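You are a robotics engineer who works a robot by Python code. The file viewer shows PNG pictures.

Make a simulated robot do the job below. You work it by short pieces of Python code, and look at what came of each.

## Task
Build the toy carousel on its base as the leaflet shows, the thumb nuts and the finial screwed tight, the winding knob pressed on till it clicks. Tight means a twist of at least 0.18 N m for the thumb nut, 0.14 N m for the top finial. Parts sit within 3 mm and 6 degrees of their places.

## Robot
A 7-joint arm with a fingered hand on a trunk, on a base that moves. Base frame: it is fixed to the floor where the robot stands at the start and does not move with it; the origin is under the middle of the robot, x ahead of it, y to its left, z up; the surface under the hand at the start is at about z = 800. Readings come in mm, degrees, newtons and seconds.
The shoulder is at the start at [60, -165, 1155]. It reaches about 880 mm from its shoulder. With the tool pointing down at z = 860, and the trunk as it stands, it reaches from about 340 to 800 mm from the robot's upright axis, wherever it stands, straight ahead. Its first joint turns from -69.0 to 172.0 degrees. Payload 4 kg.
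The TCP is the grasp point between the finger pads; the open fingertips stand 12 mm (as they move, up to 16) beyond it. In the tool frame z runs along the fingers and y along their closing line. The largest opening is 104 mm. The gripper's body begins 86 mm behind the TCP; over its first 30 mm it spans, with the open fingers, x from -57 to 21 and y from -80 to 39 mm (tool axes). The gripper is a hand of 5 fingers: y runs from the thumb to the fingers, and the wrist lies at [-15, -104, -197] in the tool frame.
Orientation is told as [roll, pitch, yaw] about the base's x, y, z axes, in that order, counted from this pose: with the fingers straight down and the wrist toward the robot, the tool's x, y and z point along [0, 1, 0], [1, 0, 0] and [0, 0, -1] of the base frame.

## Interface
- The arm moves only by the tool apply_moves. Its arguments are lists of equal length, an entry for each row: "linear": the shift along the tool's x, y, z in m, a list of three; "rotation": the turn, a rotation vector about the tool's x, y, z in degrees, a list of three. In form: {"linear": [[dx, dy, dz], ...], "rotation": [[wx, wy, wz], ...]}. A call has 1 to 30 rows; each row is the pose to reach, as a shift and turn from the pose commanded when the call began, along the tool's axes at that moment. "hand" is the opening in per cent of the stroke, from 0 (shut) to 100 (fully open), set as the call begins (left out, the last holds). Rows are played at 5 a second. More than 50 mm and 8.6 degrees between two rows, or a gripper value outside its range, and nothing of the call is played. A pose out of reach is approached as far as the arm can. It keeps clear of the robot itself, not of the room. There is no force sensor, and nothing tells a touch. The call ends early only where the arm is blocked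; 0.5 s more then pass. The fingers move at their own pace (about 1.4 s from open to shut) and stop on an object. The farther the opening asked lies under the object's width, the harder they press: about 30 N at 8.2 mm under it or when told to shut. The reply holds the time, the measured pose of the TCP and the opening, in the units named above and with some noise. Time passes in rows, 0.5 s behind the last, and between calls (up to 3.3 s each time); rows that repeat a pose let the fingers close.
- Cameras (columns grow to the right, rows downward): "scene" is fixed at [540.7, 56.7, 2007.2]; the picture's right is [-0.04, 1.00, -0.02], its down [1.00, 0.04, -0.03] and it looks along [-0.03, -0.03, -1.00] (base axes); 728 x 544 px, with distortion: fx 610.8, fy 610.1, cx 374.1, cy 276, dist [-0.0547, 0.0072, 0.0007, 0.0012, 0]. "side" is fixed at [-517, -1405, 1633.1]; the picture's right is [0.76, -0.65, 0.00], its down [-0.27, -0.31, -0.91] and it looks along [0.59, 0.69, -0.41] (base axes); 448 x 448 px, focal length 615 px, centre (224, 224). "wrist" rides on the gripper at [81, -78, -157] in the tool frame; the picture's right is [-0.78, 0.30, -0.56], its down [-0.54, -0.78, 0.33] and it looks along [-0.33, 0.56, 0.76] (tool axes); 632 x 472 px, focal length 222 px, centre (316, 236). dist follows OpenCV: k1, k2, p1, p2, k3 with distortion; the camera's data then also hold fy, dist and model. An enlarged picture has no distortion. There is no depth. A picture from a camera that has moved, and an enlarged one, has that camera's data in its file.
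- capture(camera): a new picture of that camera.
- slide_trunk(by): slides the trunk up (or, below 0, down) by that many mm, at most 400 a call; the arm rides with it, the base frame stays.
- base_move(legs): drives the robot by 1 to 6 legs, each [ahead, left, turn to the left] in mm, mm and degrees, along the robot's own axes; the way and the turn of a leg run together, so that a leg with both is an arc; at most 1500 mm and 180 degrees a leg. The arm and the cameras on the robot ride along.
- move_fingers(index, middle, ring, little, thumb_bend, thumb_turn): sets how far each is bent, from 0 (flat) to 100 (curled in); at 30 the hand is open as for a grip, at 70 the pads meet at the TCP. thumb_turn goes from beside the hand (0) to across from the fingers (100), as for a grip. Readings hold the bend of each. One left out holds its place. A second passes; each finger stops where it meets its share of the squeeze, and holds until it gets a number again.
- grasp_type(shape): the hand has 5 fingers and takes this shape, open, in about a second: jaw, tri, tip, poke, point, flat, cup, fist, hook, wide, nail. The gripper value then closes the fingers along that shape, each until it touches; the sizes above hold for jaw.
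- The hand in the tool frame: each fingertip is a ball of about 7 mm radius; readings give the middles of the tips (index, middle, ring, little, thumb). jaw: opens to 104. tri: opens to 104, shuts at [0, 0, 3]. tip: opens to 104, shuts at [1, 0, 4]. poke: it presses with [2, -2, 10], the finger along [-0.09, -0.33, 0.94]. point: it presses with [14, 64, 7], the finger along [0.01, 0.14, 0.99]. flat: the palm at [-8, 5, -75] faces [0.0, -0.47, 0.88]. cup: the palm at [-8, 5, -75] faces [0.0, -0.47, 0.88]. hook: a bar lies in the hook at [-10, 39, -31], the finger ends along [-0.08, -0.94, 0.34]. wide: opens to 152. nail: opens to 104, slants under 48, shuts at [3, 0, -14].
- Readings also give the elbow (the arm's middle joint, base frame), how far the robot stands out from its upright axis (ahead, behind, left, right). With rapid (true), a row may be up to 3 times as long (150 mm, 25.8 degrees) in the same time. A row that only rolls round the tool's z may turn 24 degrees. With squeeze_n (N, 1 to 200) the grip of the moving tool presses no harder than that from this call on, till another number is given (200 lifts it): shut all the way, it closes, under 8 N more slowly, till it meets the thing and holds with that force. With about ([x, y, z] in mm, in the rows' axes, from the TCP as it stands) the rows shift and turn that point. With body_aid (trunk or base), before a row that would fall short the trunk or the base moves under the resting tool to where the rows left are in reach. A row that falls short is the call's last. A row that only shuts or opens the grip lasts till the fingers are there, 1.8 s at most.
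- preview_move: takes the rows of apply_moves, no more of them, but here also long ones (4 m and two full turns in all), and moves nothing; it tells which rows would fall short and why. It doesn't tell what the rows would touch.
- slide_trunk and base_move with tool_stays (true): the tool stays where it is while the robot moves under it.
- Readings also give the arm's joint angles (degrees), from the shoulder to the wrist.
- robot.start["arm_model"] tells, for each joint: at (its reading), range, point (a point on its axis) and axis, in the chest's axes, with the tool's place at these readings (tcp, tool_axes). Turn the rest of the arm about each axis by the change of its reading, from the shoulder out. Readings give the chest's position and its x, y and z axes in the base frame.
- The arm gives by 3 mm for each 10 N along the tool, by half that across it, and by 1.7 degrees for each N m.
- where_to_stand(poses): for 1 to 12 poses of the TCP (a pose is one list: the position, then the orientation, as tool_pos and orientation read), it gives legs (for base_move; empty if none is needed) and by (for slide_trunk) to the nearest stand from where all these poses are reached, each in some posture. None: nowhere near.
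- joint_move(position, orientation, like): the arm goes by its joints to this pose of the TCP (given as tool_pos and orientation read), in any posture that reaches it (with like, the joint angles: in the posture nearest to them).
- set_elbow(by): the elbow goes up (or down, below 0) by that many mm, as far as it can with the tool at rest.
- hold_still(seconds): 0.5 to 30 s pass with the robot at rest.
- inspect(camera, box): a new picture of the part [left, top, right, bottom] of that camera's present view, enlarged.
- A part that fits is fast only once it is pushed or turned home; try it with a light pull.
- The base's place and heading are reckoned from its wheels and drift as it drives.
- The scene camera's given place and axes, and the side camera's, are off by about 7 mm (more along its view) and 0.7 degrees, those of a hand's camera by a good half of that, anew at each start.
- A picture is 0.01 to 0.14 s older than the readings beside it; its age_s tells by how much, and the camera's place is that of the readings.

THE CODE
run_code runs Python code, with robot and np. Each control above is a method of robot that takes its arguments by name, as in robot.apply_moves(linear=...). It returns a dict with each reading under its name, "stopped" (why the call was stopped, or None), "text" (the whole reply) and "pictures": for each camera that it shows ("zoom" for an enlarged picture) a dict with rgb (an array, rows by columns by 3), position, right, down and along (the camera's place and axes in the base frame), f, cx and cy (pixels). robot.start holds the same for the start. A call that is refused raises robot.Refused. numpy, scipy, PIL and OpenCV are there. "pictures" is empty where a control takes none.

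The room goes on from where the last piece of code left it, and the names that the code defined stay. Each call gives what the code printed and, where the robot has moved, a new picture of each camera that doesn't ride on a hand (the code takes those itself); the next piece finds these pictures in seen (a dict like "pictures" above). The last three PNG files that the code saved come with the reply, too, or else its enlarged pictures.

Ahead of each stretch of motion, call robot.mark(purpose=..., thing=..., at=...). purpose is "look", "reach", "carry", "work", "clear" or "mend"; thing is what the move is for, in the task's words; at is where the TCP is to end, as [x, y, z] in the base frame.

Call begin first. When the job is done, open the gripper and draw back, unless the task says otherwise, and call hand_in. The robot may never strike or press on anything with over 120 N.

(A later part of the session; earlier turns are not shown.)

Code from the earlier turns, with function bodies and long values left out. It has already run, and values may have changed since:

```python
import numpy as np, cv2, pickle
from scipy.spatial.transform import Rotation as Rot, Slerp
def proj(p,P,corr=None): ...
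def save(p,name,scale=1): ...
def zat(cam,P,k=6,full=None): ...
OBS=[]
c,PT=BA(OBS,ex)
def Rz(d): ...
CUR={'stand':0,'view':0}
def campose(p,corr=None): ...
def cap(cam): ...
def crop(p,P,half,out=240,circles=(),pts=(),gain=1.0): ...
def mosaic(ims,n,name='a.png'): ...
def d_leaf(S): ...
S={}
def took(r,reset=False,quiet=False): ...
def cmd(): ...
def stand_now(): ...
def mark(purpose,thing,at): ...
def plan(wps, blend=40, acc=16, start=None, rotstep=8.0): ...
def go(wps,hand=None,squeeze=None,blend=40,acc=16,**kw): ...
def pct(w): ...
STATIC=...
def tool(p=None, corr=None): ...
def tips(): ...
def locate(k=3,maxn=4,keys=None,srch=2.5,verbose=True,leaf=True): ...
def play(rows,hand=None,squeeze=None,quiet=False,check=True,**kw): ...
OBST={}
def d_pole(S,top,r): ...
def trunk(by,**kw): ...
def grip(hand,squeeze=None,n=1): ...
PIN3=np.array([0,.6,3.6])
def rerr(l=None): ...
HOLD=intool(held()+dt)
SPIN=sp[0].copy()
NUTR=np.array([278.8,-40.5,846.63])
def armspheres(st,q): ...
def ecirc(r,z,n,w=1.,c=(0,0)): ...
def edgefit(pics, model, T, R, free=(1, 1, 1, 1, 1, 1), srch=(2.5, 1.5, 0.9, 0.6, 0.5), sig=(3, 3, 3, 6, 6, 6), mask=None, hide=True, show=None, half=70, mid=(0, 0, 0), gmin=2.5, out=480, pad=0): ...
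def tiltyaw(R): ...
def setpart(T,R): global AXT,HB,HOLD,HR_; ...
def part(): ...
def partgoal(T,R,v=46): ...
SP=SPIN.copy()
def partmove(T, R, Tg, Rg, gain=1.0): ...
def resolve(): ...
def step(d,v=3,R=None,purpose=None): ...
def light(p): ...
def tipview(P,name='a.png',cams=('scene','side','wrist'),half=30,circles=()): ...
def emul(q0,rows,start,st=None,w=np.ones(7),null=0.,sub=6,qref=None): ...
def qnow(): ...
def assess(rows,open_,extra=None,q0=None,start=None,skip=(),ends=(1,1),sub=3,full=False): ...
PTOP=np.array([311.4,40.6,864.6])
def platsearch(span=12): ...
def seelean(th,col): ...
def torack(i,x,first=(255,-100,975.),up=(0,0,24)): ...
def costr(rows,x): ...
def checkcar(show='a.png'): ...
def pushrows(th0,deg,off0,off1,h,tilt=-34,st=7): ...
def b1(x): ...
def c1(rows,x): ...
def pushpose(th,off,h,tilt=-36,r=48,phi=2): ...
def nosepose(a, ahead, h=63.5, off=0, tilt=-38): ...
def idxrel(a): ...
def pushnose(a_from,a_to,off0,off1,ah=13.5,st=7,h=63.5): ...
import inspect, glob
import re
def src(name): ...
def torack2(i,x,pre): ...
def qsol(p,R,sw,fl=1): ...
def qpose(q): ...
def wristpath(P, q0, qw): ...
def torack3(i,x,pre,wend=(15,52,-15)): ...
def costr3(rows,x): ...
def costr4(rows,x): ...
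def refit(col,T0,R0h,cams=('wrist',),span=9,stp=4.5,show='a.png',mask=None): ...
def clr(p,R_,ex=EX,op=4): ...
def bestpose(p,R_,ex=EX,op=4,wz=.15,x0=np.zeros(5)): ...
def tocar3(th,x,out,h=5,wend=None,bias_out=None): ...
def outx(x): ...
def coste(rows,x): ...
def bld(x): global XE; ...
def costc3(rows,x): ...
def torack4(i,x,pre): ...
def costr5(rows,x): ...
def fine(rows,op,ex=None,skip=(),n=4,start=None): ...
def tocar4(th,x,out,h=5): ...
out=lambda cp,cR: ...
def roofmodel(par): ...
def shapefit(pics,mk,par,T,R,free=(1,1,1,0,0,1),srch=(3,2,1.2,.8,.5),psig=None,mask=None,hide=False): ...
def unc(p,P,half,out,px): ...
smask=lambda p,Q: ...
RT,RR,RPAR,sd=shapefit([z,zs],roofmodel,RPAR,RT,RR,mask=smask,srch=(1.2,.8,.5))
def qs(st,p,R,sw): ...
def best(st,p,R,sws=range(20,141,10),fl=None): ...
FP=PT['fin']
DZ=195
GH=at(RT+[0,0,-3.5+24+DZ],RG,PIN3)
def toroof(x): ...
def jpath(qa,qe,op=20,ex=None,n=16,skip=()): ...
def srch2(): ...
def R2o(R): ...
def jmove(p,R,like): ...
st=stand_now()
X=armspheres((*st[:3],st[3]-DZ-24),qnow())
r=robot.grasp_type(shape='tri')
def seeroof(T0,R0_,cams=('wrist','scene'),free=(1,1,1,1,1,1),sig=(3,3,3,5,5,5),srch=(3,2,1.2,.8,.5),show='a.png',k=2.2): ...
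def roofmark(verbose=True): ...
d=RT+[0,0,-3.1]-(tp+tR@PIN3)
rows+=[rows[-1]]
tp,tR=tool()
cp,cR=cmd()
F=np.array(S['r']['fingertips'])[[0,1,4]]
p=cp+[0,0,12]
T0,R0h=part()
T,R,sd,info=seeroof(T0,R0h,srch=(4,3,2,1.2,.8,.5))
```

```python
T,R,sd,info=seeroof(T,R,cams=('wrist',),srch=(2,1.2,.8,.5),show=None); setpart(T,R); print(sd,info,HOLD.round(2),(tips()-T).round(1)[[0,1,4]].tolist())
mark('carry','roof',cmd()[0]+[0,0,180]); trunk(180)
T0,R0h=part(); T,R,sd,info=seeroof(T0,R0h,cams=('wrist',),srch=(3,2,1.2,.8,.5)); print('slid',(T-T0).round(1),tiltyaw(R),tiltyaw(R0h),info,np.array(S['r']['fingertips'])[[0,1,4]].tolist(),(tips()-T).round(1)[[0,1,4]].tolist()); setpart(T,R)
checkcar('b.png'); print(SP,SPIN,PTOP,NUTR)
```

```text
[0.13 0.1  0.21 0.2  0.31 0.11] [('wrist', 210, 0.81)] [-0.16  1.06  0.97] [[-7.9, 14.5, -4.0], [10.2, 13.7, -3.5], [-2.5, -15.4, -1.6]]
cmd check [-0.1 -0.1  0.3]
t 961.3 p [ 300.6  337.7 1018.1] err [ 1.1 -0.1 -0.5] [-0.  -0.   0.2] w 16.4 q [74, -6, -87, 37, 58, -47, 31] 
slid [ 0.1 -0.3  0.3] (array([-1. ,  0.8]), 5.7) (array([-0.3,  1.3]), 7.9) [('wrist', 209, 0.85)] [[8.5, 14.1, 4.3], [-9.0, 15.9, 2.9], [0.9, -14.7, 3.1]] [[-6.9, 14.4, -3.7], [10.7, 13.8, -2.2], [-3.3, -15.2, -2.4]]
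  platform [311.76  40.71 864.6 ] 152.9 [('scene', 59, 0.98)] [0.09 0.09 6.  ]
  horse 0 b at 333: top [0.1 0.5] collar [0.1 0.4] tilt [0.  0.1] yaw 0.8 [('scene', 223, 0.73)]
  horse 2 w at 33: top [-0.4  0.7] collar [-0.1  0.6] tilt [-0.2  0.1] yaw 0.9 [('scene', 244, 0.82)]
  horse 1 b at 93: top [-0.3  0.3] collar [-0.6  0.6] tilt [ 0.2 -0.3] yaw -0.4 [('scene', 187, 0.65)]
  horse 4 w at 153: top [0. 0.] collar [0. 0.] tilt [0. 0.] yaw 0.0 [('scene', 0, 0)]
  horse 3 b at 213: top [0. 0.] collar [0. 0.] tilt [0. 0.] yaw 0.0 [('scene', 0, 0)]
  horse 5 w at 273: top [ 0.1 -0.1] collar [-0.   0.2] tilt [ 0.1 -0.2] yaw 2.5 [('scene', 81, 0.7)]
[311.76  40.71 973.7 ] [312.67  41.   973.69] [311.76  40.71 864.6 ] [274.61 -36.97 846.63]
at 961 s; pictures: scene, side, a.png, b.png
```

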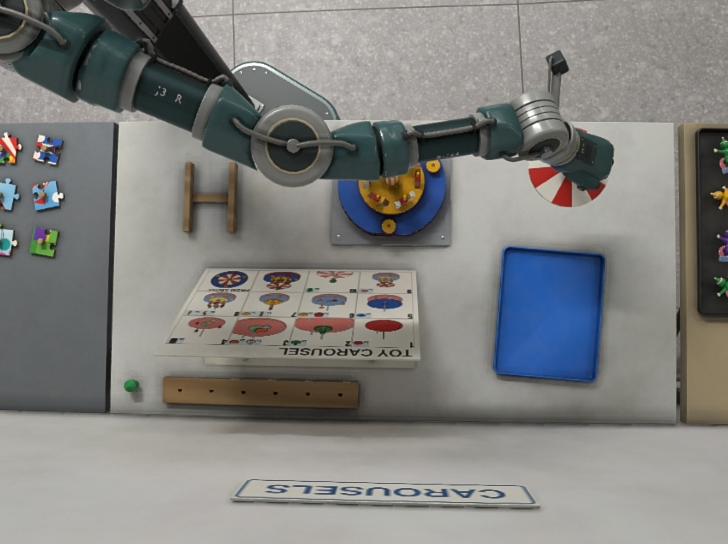

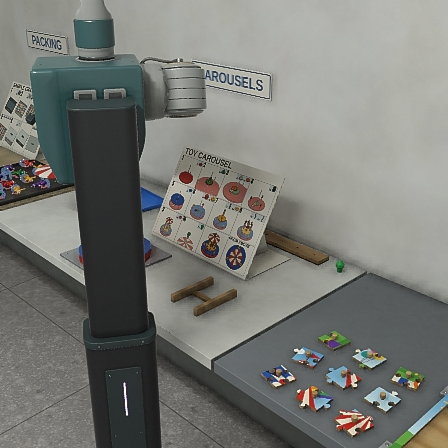

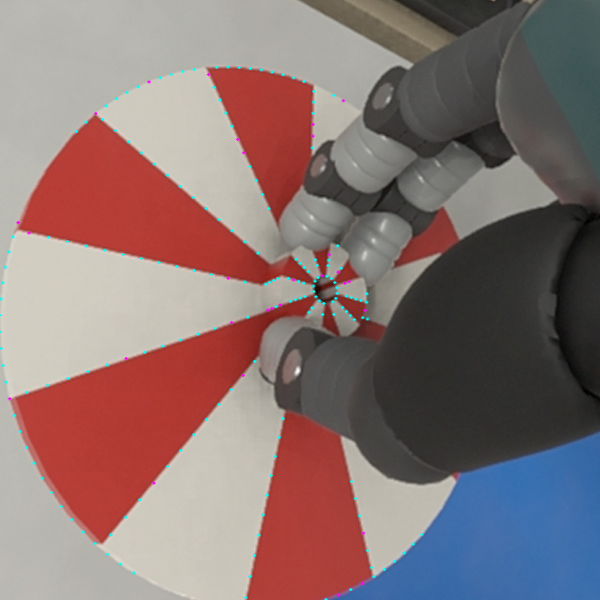

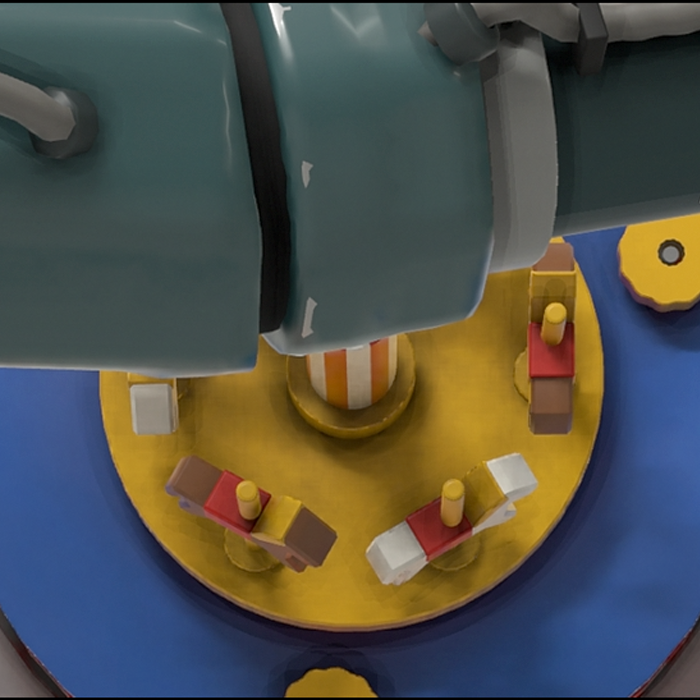

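```python
SP=np.array([311.72,40.85,973.7]); RYAW=-1.4; S['bias']=(np.array([-1.,.5,1.]),np.eye(3)); S['inhand']=None
g_=partgoal(SP+[0,0,25+4.5],Rz(RYAW)); cp,cR=cmd(); G=g_[0]; print(G,cp)
rows=plan([(np.r_[G[0],G[1]+30,cp[2]],g_[1],36),(G+[0,0,8],g_[1],16),(G,g_[1],6)],blend=[25,6],acc=9); rows+=[rows[-1]]
EXR=np.array([[*(HOLD+HR_@[r*np.cos(a),r*np.sin(a),-20]),5] for r,n in((63,24),(45,18),(27,12),(10,6)) for a in np.arange(n)*2*np.pi/n])
o=assess(rows,16,EXR,ends=(1,1),full=True); print(emul(qnow(),rows,cmd())[::2].round().astype(int)); print(STATIC.keys())
```

```text
[ 312.2    39.63 1002.86] [ 299.43  337.84 1018.57]
roof:166/99 roof:166/99 roof:166/99 spin:153/99 spin:120/99 p1:79/99 spin:54/99 spin:27/99 spin:20/99 spin:20/99 spin:17/99 spin:14/99 spin:10/99 spin:6/99 spin:6/99
n 15 arm 149 margin 19 dq 11 q [66, 40, -95, 120, 26, -70, 78] elbow [ 545. -267. 1254.] miss 4
[[ 74  -4 -88  41  57 -48  34]
 [ 74   5 -90  59  51 -52  45]
 [ 73  16 -91  80  43 -58  58]
 [ 71  26 -92  97  37 -64  67]
 [ 69  34 -93 111  32 -68  74]
 [ 67  38 -93 118  29 -71  77]
 [ 66  40 -94 121  27 -71  78]
 [ 65  40 -95 120  26 -70  78]]
dict_keys([])
at 961 s; pictures: none, as the robot has not moved
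```

```python
OBST.pop('roof',None)
mark('carry','roof',G); play(rows)
def seeroof2(srch=(3,2,1.2,.8,.5),show='a.png'):
    locate(leaf=True,verbose=False); T0,R0h=part(); T1,R1,sd1,i1=seeroof(T0,R0h,cams=('wrist',),srch=srch,show=None); v1=S['vis']; setpart(T1,R1)
    zc=zat('scene',T1+[0,0,-12],6); T2,R2,sd2,i2=edgefit([zc],roofmodel(RPAR),T1,R1,sig=(3,3,1,.3,.3,.5),srch=(2.5,1.5,1,.7,.5),show='',half=75,out=600,mid=(0,0,-12),pad=1); v2=S['vis']
    b1=T1+R1@[0,0,-25]-SP; b2=T2+R2@[0,0,-25]-SP
    print('hole-spindle: wrist',b1.round(2),'scene',b2.round(2),sd2[:3],'tilt',tiltyaw(R1),tiltyaw(R2),'slid',(T1-T0).round(1),i1,i2,'err',rerr()[0],np.array(S['r']['fingertips'])[[0,1,4]].tolist())
    if show: mosaic([crop(zat('wrist',T1,2.2),T1+[0,0,-12],85,600,gain=1.2)]+v2,2,show)
    return T2,R1,b1,b2
T,R,b1,b2=seeroof2(); save(cap('wrist')['rgb'],'b.png')
```

```text
t 965.1 p [ 313.8   38.6 1003.8] err [ 1.6 -1.   0.9] [ 0.  -0.   0.2] w 16.2 q [65, 40, -94, 120, 26, -71, 78] 
hole-spindle: wrist [ 2.17 -1.33  4.69] scene [ 2.2  -1.5   4.61] [0.18 0.11 0.75] tilt (array([ 1. , -0.1]), 1.1) (array([ 0.8, -0.2]), 1.1) slid [ 0.5  0.  -0.2] [('wrist', 214, 0.87)] [('scene', 122, 0.96)] err [ 1.1 -0.9  1.4] [[8.5, 14.1, 4.3], [-9.0, 15.9, 2.9], [1.0, -15.5, 3.3]]
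at 965 s; pictures: scene, side, a.png, b.png
```

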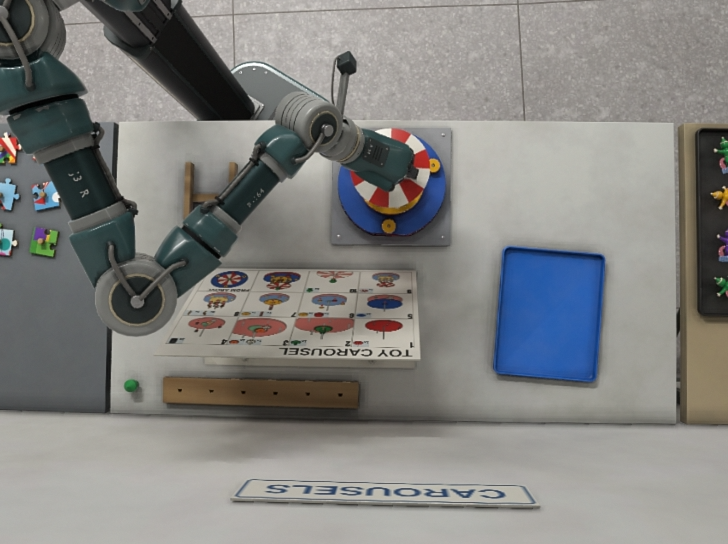

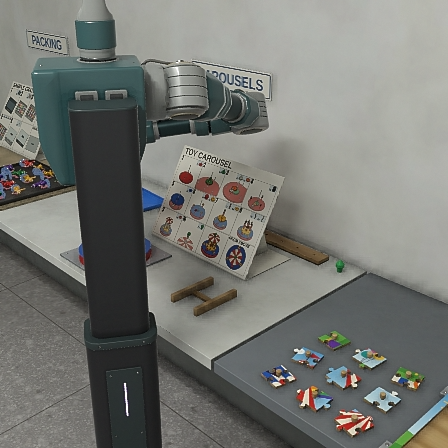

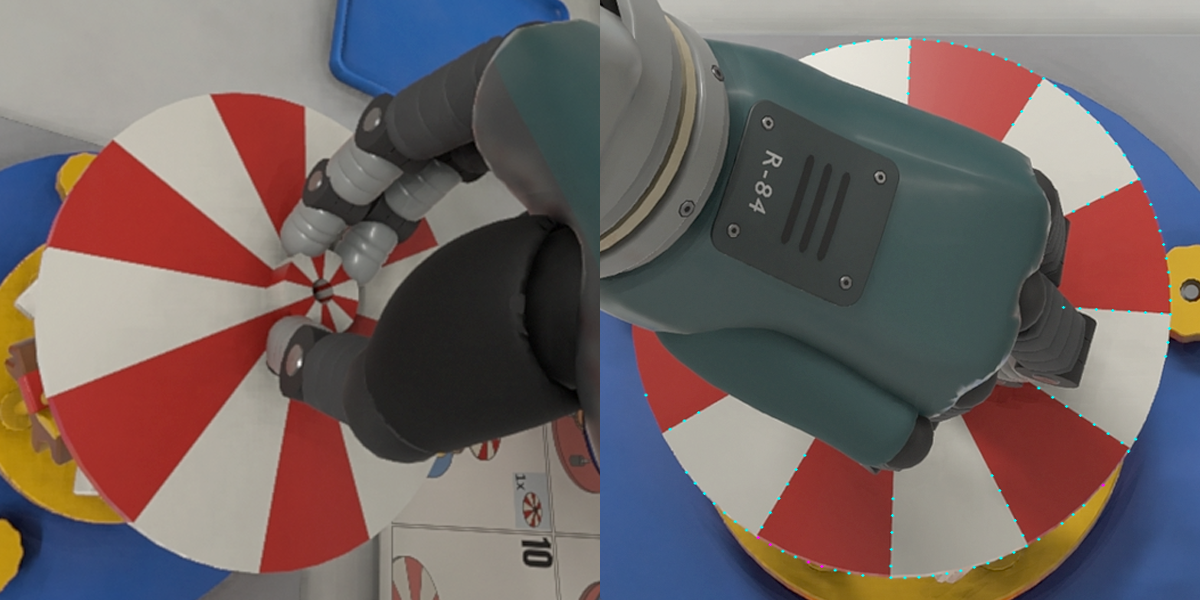

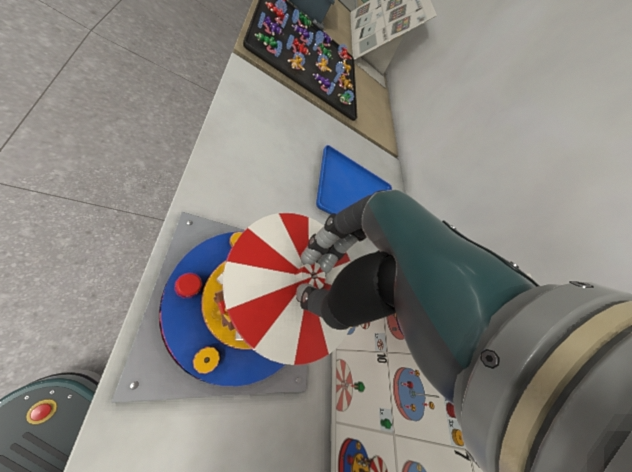

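```python
def roofalign(T,R,h,gain=.7,rg=.7,v=2.5):
    Rg=Rot.from_rotvec(Rot.from_matrix(Rz(RYAW)@R.T).as_rotvec()*rg).as_matrix()@R
    p,Rc_=partmove(T,R,SP+[0,0,h]+Rg@[0,0,25],Rg,gain=gain); mark('carry','roof',p); play(plan([(p,Rc_,v)],acc=3,rotstep=4),quiet=True)
roofalign(T,R,2.); T,R,b1,b2=seeroof2()
```

```text
hole-spindle: wrist [-0.39 -0.34  1.74] scene [-0.33 -0.23  1.66] [0.18 0.12 0.75] tilt (array([ 0.4, -0.2]), -0.7) (array([ 0.3, -0.2]), -0.8) slid [-0. -0.  0.] [('wrist', 213, 0.9)] [('scene', 123, 0.95)] err [ 0. -1.  1.] [[8.5, 14.1, 4.3], [-9.0, 15.9, 2.9], [1.0, -15.5, 3.3]]
at 966 s; pictures: scene, side, a.png
```

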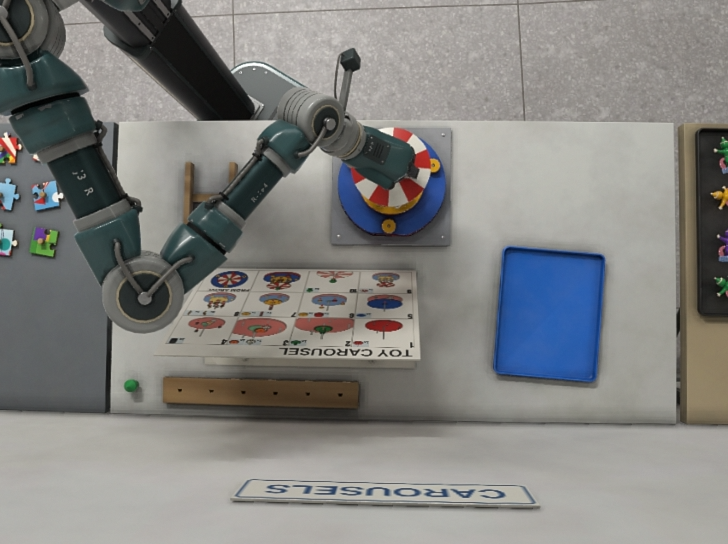

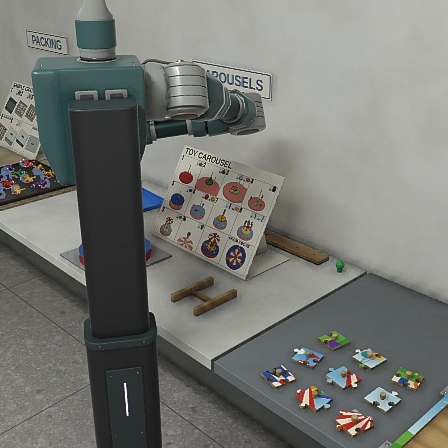

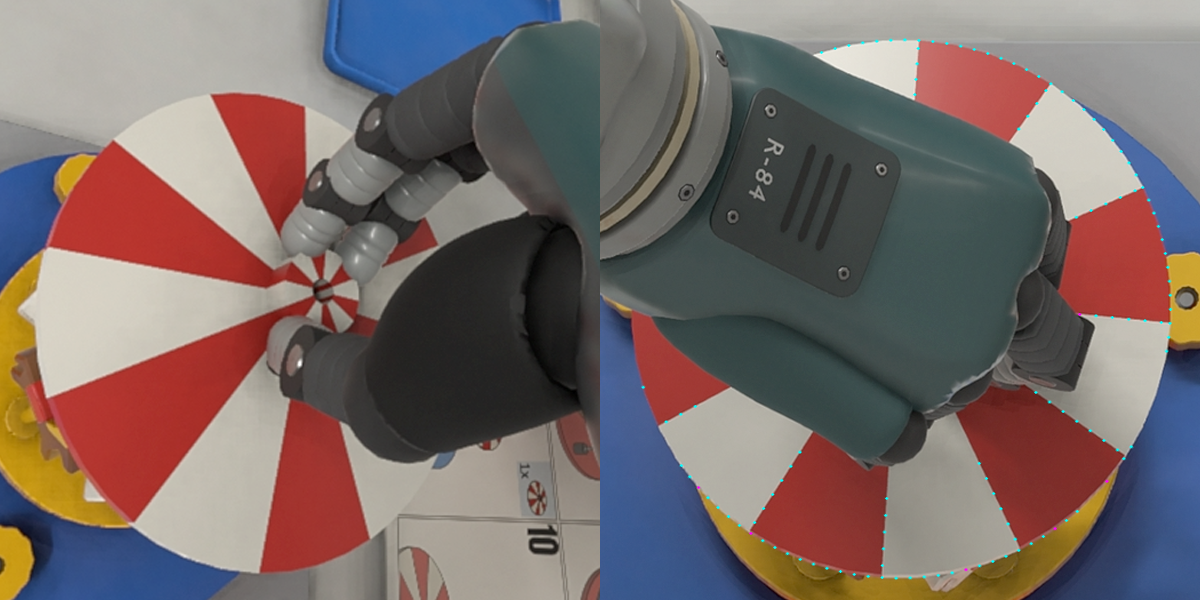

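```python
step(np.r_[-b2[:2]*.6,-6.],2,purpose='carry'); T,R,b1,b2=seeroof2()
```

```text
hole-spindle: wrist [-0.63  0.82 -4.23] scene [-0.12  0.87 -3.98] [0.18 0.12 0.76] tilt (array([0.2, 0.5]), 0.6) (array([0.2, 0.4]), 0.6) slid [ 0.3  0.1 -0.1] [('wrist', 206, 0.8)] [('scene', 120, 0.95)] err [-0.8  0.2  1.1] [[7.9, 11.7, 3.3], [-8.5, 15.2, 3.5], [0.7, -13.3, 2.3]]
at 967 s; pictures: scene, side, a.png
```

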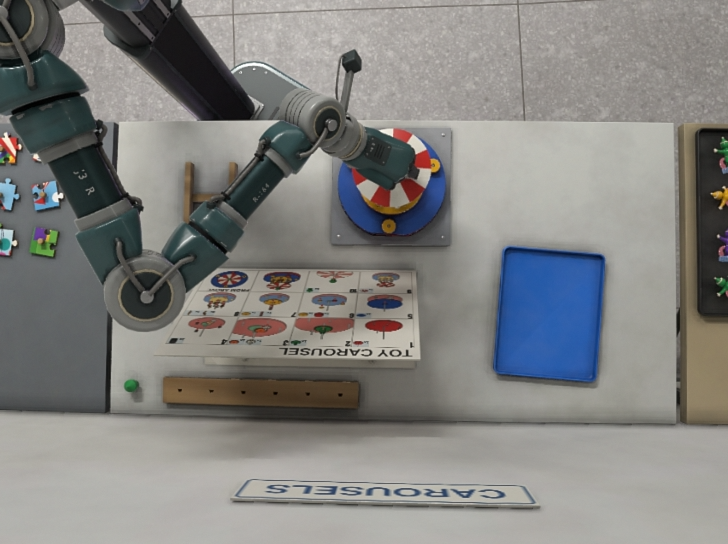

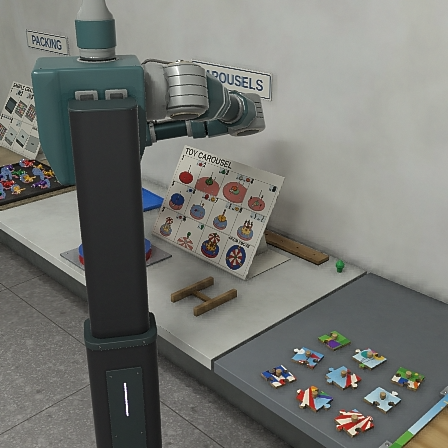

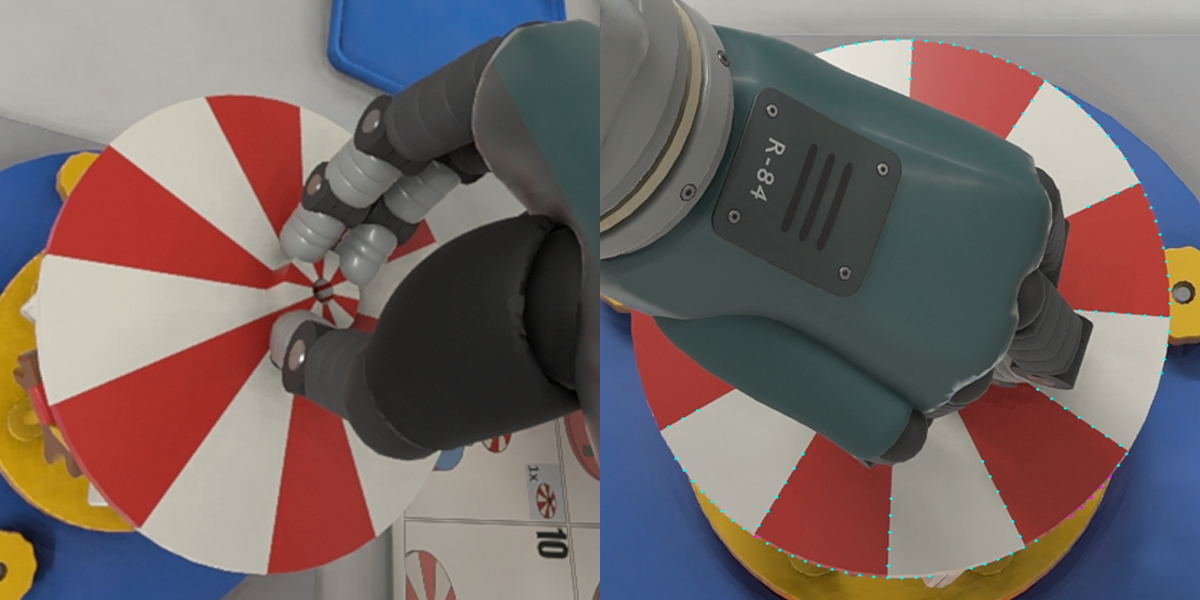

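```python
step(np.r_[-(b1[:2]+b2[:2])*.3,-18.],4,purpose='carry'); T,R,b1,b2=seeroof2()
```

```text
hole-spindle: wrist [ -0.94   0.01 -23.96] scene [ -0.95  -0.03 -23.5 ] [0.18 0.12 0.75] tilt (array([2. , 2.3]), 1.3) (array([2. , 2.2]), 1.3) slid [-0.6 -0.3 -1.1] [('wrist', 196, 0.83)] [('scene', 125, 0.98)] err [0.1 1.  0.4] [[8.9, 9.0, 3.0], [-8.8, 14.3, 3.8], [0.8, -13.1, 3.1]]
at 969 s; pictures: scene, side, a.png
```

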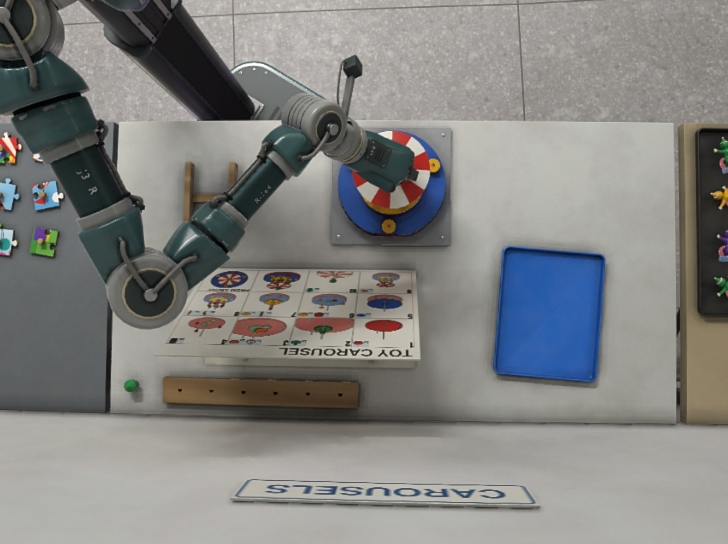

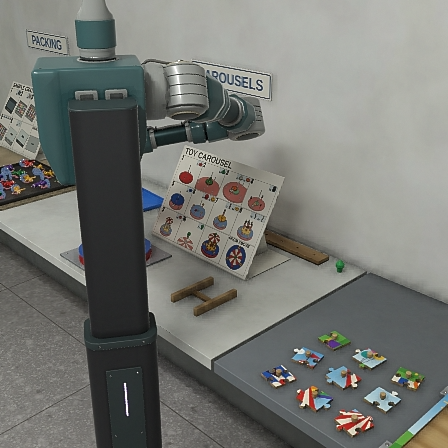

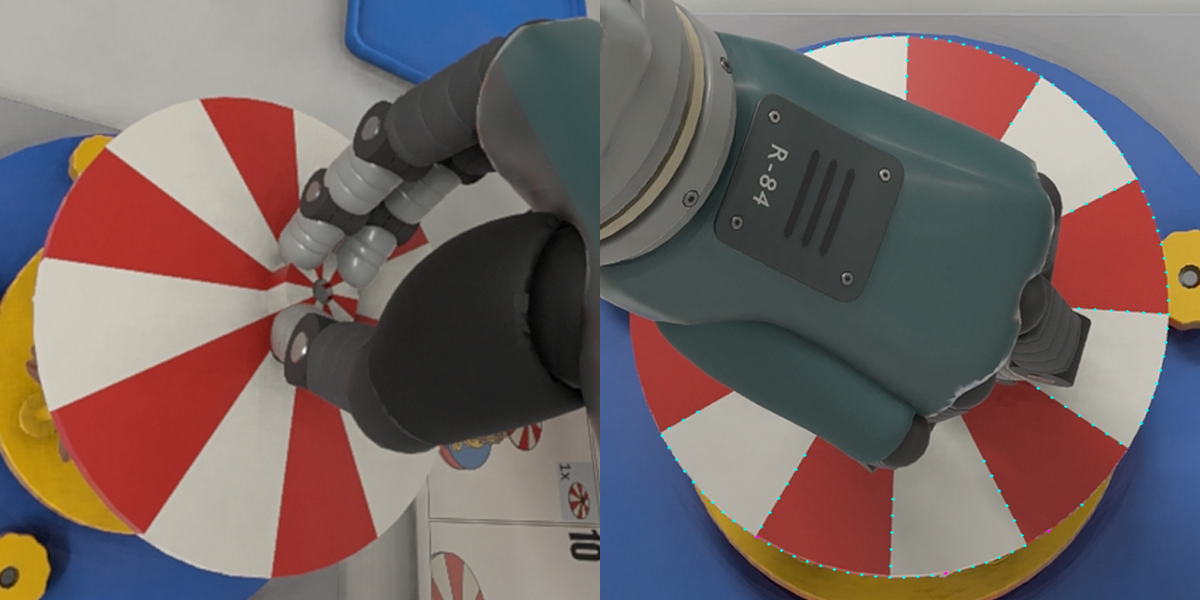

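```python
step(np.r_[0,-.3,-13.],4,purpose='carry'); T,R,b1,b2=seeroof2(); print(T)
```

```text
hole-spindle: wrist [ -0.67  -0.68 -35.68] scene [ -0.67  -0.63 -35.55] [0.18 0.12 0.76] tilt (array([1.1, 1.7]), -0.5) (array([1.1, 1.7]), -0.5) slid [ 0.3 -0.4  0.2] [('wrist', 193, 0.76)] [('scene', 125, 0.94)] err [-0.3  0.7  1.5] [[8.9, 9.0, 3.0], [-8.8, 13.8, 3.5], [0.8, -13.1, 3.1]]
[311.52  40.94 963.13]
at 970 s; pictures: scene, side, a.png
```

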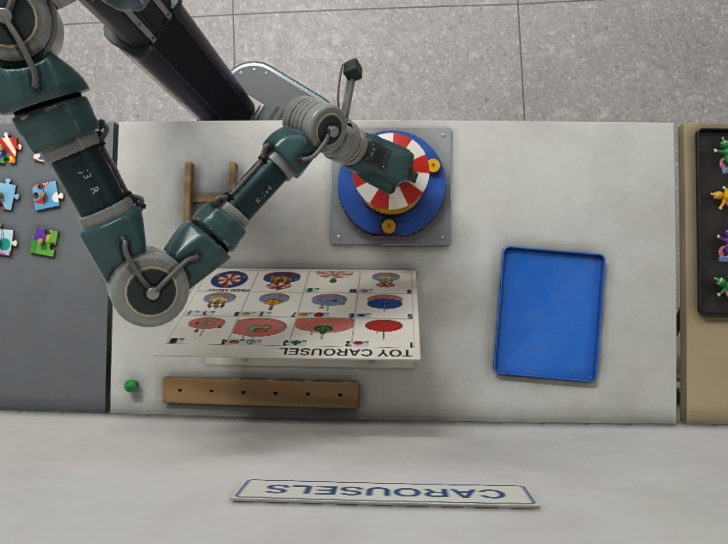

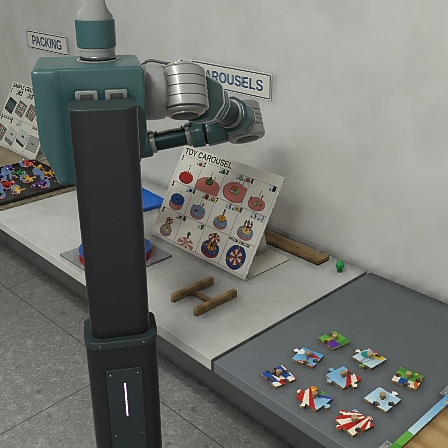

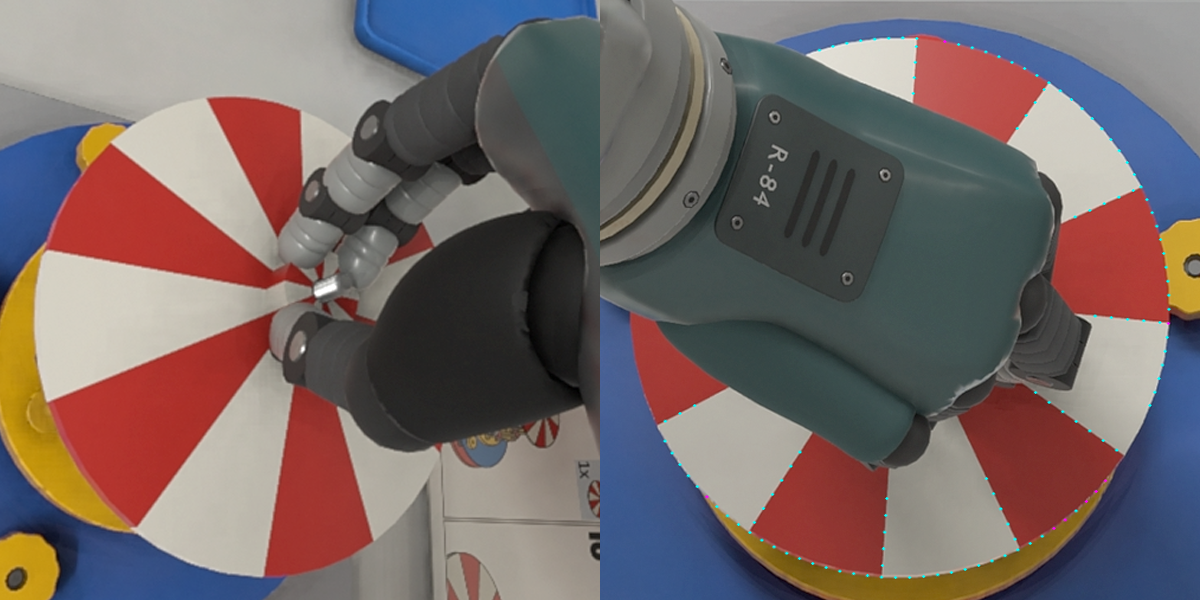

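```python
step(np.r_[0,0,-1.6],2,purpose='carry'); mark('clear','roof',cmd()[0]); grip(pct(36))
locate(leaf=True,verbose=False); T,R,sd,info=seeroof(np.r_[SP[:2],961.8],Rz(-.5),srch=(2.5,1.6,1,.7,.5)); print(T.round(2),tiltyaw(R),sd,info); ROOFT,ROOFR=T,R
zf=zat('scene',FP,6); zs=zat('side',FP,6); mosaic([crop(zf,FP-[0,0,15],30,600,gain=1.4),crop(zs,FP-[0,0,15],30,600,gain=1.4)],2,'b.png')
```

```text
t 972.5 p [310.9  39.5 962.4] err [ 0.  -0.6  0.8] [0.1 0.1 0.1] w 38.0 q [61, 38, -96, 116, 20, -69, 81] 
[311.27  40.31 963.21] (array([0.2, 0.3]), -0.1) [0.08 0.07 0.12 0.15 0.22 0.05] [('wrist', 241, 0.84), ('scene', 117, 0.97)]
at 973 s; pictures: scene, side, a.png, b.png
```

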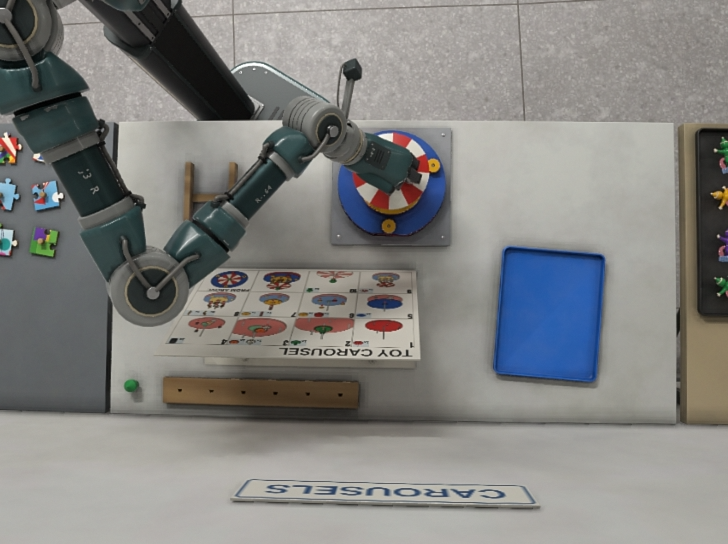

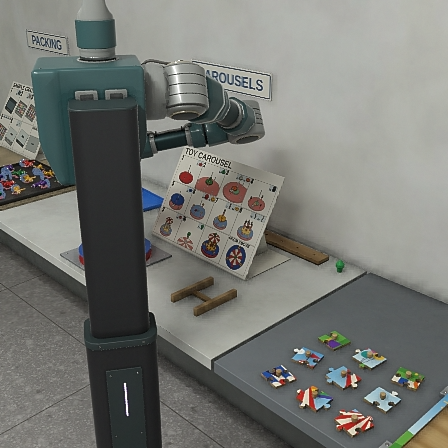

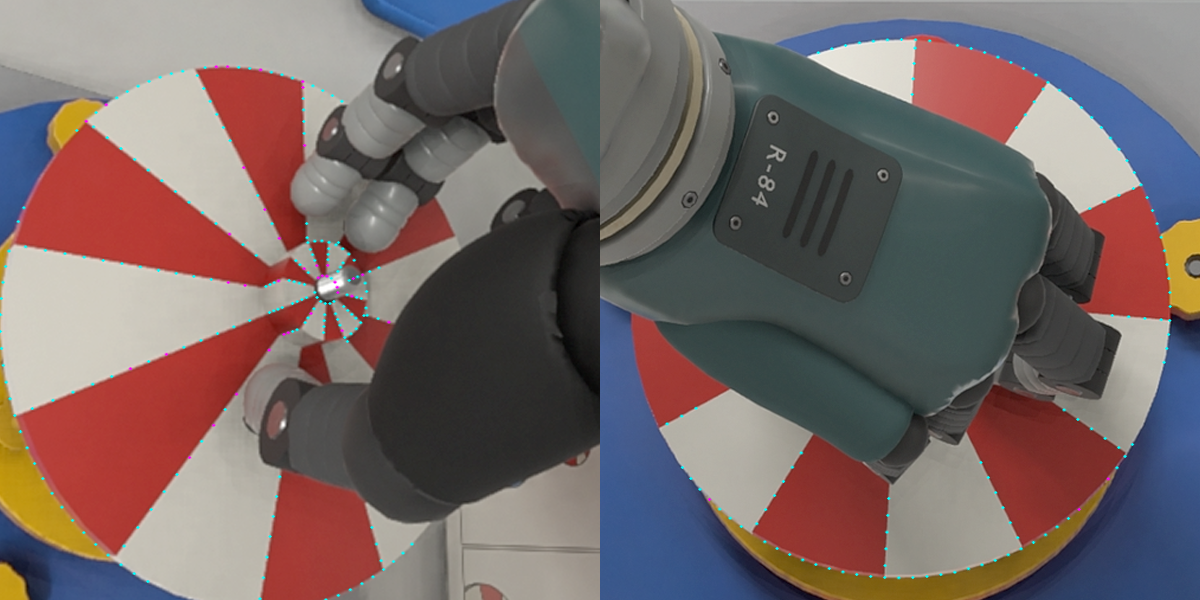

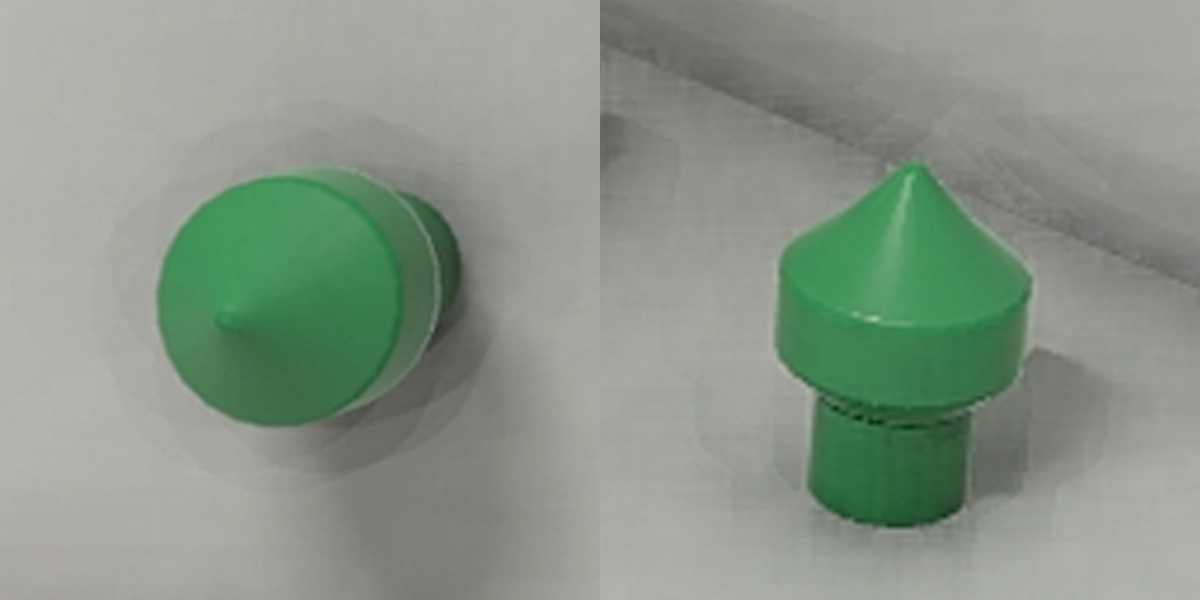

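```python
def finmodel(par):
    rh,z1,z2,rs,z3,z4=par     # frame: origin at the tip, depths positive
    prof=[(1.3,-.9),(rh,-z1),(rh,-z2),(rs,-z3),(rs,-z4)]
    def inside(X,pad=0.): 
        r=np.hypot(X[...,0],X[...,1]); zz=[p_[1] for p_ in prof][::-1]; rr=[p_[0] for p_ in prof][::-1]
        return (X[...,2]<0)&(X[...,2]>-z4)&(r<np.interp(X[...,2],zz,rr)-pad)
    def m(p,T,R):
        t=R.T@(campose(p)[0]-T); out=[]; ph=np.arctan2(t[1],t[0]); D=np.hypot(t[0],t[1])
        for k in (0,1,3):
            (r0,a0),(r1,a1)=prof[k],prof[k+1]; sl=(r1-r0)/(a1-a0); c=(r0+sl*(t[2]-a0))/D
            if abs(c)<.97:
                for sg in (1,-1):
                    a=ph+sg*np.arccos(c); u=np.array([np.cos(a),np.sin(a),0]); A=u*r0+[0,0,a0]; B=u*r1+[0,0,a1]; d=(B-A)/np.linalg.norm(B-A)
                    out.append(np.array([[*(A+(B-A)*s),*d,1.] for s in np.linspace(.15,.85,7)]))
        for (r,a),w in ((prof[1],.7),(prof[2],.8),(prof[4],.8)):
            C=ecirc(r,a,40,w); f=(C[:,0]*np.cos(ph)+C[:,1]*np.sin(ph))/r
            if a==prof[1][1]: C[:,6]*=np.where(f>.1,.35,1)
            out.append(C)
        M=np.vstack(out); d=t-M[:,:3]; d/=np.linalg.norm(d,axis=1)[:,None]; hid=inside(M[:,None,:3]+d[:,None]*np.linspace(.5,45,60)[None,:,None],.25).any(1)
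        return M[~hid]
    return m
FT,FR,FPAR,sd=shapefit([zf,zs],finmodel,[12.3,12,21,8,24,35.5],FP,np.eye(3),free=(1,1,1,0,0,0),srch=(2,1.2,.8,.5),psig=[1,1.5,2,1,2,2]); print(FT,FPAR.round(2),sd)
FT,FR,FPAR,sd=shapefit([zf,zs],finmodel,FPAR,FT,np.eye(3),free=(1,1,1,0,0,0),srch=(1,.7,.5),psig=[1,1.5,2,1,2,2]); print(FT,FPAR.round(2),sd)
print(edgefit([zf,zs],finmodel(FPAR),FT,FR,free=(1,1,1,0,0,0),srch=(.8,.5),show='a.png',half=28,out=600,mid=(0,0,-17))[::3])
zw=zat('wrist',SP,6); save(crop(zw,SP-[0,0,5],16,600,gain=1.2,pts=[SP]),'b.png')
```

```text
[ 738.68 -454.29  838.14] [12.28 11.59 20.43  7.73 24.   36.29] [0.08 0.08 0.44 0.07 0.59 0.49 0.11 2.   0.48]
[ 738.68 -454.29  838.03] [12.29 11.35 20.31  7.71 24.   36.21] [0.08 0.08 0.45 0.07 0.6  0.5  0.11 2.   0.49]
(array([ 738.67, -454.27,  838.06]), [('scene', 87, 0.75), ('side', 114, 0.8)])
at 973 s; pictures: a.png, b.png
```

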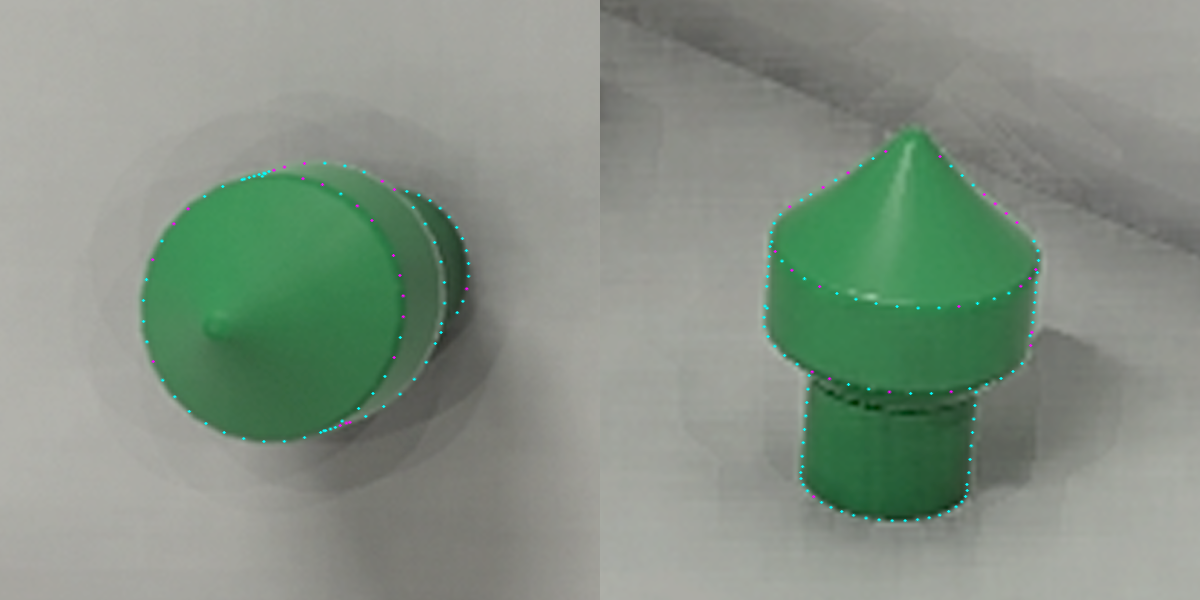

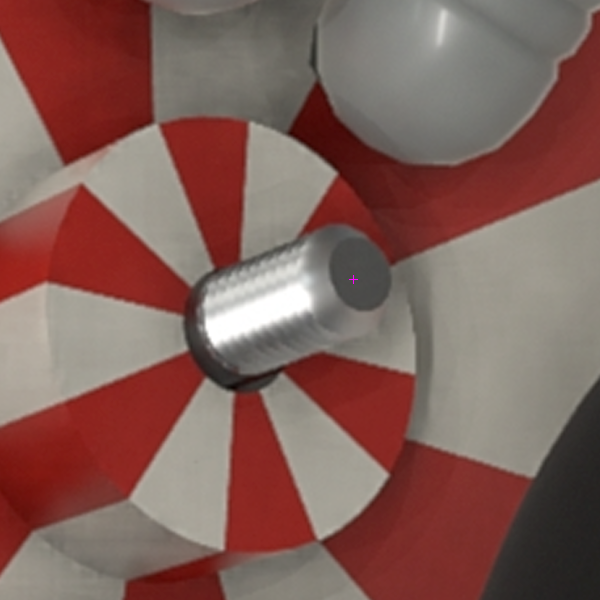

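```python
def src2(n):
    s=None
    for f in sorted(glob.glob('/workdir/runs/start0/lib*.py'),key=lambda s:int(re.findall(r'lib(\d*)\.py',s)[0] or 1)):
        t=open(f).read(); k=t.rfind('def '+n+'(')
        if k>=0:
            L=t[k:].split('\n'); e=1
            while e<len(L) and (L[e].startswith(' ') or L[e]==''): e+=1
            s='\n'.join(L[:e]).rstrip()
    if s is None:
        try: s=inspect.getsource(globals()[n])
        except Exception as ex: s=n+' ?'
    return s
for n in ['twistrows','arc','roll2','rollrows','err6','rerr','springback','tighten','more','pct']: print(src2(n))
import types
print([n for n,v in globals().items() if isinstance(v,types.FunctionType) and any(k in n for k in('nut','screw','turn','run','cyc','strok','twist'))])
```

```text
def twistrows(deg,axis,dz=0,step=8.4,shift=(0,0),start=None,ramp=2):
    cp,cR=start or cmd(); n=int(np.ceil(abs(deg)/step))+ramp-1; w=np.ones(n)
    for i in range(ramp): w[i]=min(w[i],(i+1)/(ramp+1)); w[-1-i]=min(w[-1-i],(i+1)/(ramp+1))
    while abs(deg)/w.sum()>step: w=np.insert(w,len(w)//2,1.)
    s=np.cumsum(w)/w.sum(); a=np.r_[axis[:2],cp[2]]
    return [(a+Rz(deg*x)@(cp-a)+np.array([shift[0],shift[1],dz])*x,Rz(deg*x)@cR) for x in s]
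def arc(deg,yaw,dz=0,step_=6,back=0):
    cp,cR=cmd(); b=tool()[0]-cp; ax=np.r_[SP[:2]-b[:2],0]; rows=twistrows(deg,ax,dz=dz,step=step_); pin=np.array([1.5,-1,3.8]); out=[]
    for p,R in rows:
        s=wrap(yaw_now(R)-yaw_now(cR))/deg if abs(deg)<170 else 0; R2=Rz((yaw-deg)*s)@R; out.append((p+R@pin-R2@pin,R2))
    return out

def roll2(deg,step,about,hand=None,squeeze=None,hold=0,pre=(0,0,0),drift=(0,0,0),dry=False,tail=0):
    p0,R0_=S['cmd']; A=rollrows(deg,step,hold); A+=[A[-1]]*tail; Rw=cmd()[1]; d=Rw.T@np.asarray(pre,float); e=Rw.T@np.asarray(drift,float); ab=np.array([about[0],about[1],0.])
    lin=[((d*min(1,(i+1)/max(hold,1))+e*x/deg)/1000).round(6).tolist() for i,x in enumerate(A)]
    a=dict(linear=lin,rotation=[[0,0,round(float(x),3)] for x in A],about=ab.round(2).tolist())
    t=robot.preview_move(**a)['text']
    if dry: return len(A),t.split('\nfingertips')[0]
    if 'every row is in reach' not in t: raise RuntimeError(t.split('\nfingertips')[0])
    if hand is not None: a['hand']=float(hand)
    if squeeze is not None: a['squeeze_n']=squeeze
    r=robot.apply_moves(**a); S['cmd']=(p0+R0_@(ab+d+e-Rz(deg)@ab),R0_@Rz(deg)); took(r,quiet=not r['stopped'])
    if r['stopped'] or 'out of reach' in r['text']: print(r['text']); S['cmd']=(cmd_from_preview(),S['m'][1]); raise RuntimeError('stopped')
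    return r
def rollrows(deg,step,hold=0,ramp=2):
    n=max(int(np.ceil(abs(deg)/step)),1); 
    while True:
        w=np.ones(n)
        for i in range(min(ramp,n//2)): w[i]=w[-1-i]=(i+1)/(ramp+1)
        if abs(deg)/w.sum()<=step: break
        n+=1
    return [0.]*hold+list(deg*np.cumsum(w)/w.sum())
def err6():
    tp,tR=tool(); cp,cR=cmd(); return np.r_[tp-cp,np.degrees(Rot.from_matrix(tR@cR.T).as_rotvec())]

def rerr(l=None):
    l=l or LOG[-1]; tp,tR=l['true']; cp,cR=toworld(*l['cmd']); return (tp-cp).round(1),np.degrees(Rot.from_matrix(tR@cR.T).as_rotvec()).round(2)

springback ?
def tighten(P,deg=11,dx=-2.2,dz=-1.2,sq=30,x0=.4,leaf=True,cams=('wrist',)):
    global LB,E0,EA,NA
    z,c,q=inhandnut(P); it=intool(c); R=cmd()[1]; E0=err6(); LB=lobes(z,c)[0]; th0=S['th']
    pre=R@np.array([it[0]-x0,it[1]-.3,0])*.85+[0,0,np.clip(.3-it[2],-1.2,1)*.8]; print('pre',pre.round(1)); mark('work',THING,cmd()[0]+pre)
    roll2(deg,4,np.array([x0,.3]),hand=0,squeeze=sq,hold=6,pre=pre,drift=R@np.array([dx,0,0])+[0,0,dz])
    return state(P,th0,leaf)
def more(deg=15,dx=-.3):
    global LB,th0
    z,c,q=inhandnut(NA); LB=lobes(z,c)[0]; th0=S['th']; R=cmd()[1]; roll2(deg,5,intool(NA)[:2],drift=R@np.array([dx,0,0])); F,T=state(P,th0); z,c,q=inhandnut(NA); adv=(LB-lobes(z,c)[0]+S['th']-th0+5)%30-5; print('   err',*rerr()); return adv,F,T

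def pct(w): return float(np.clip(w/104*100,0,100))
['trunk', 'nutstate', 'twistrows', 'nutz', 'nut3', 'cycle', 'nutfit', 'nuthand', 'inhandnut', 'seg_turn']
at 973 s; pictures: none, as the robot has not moved
```

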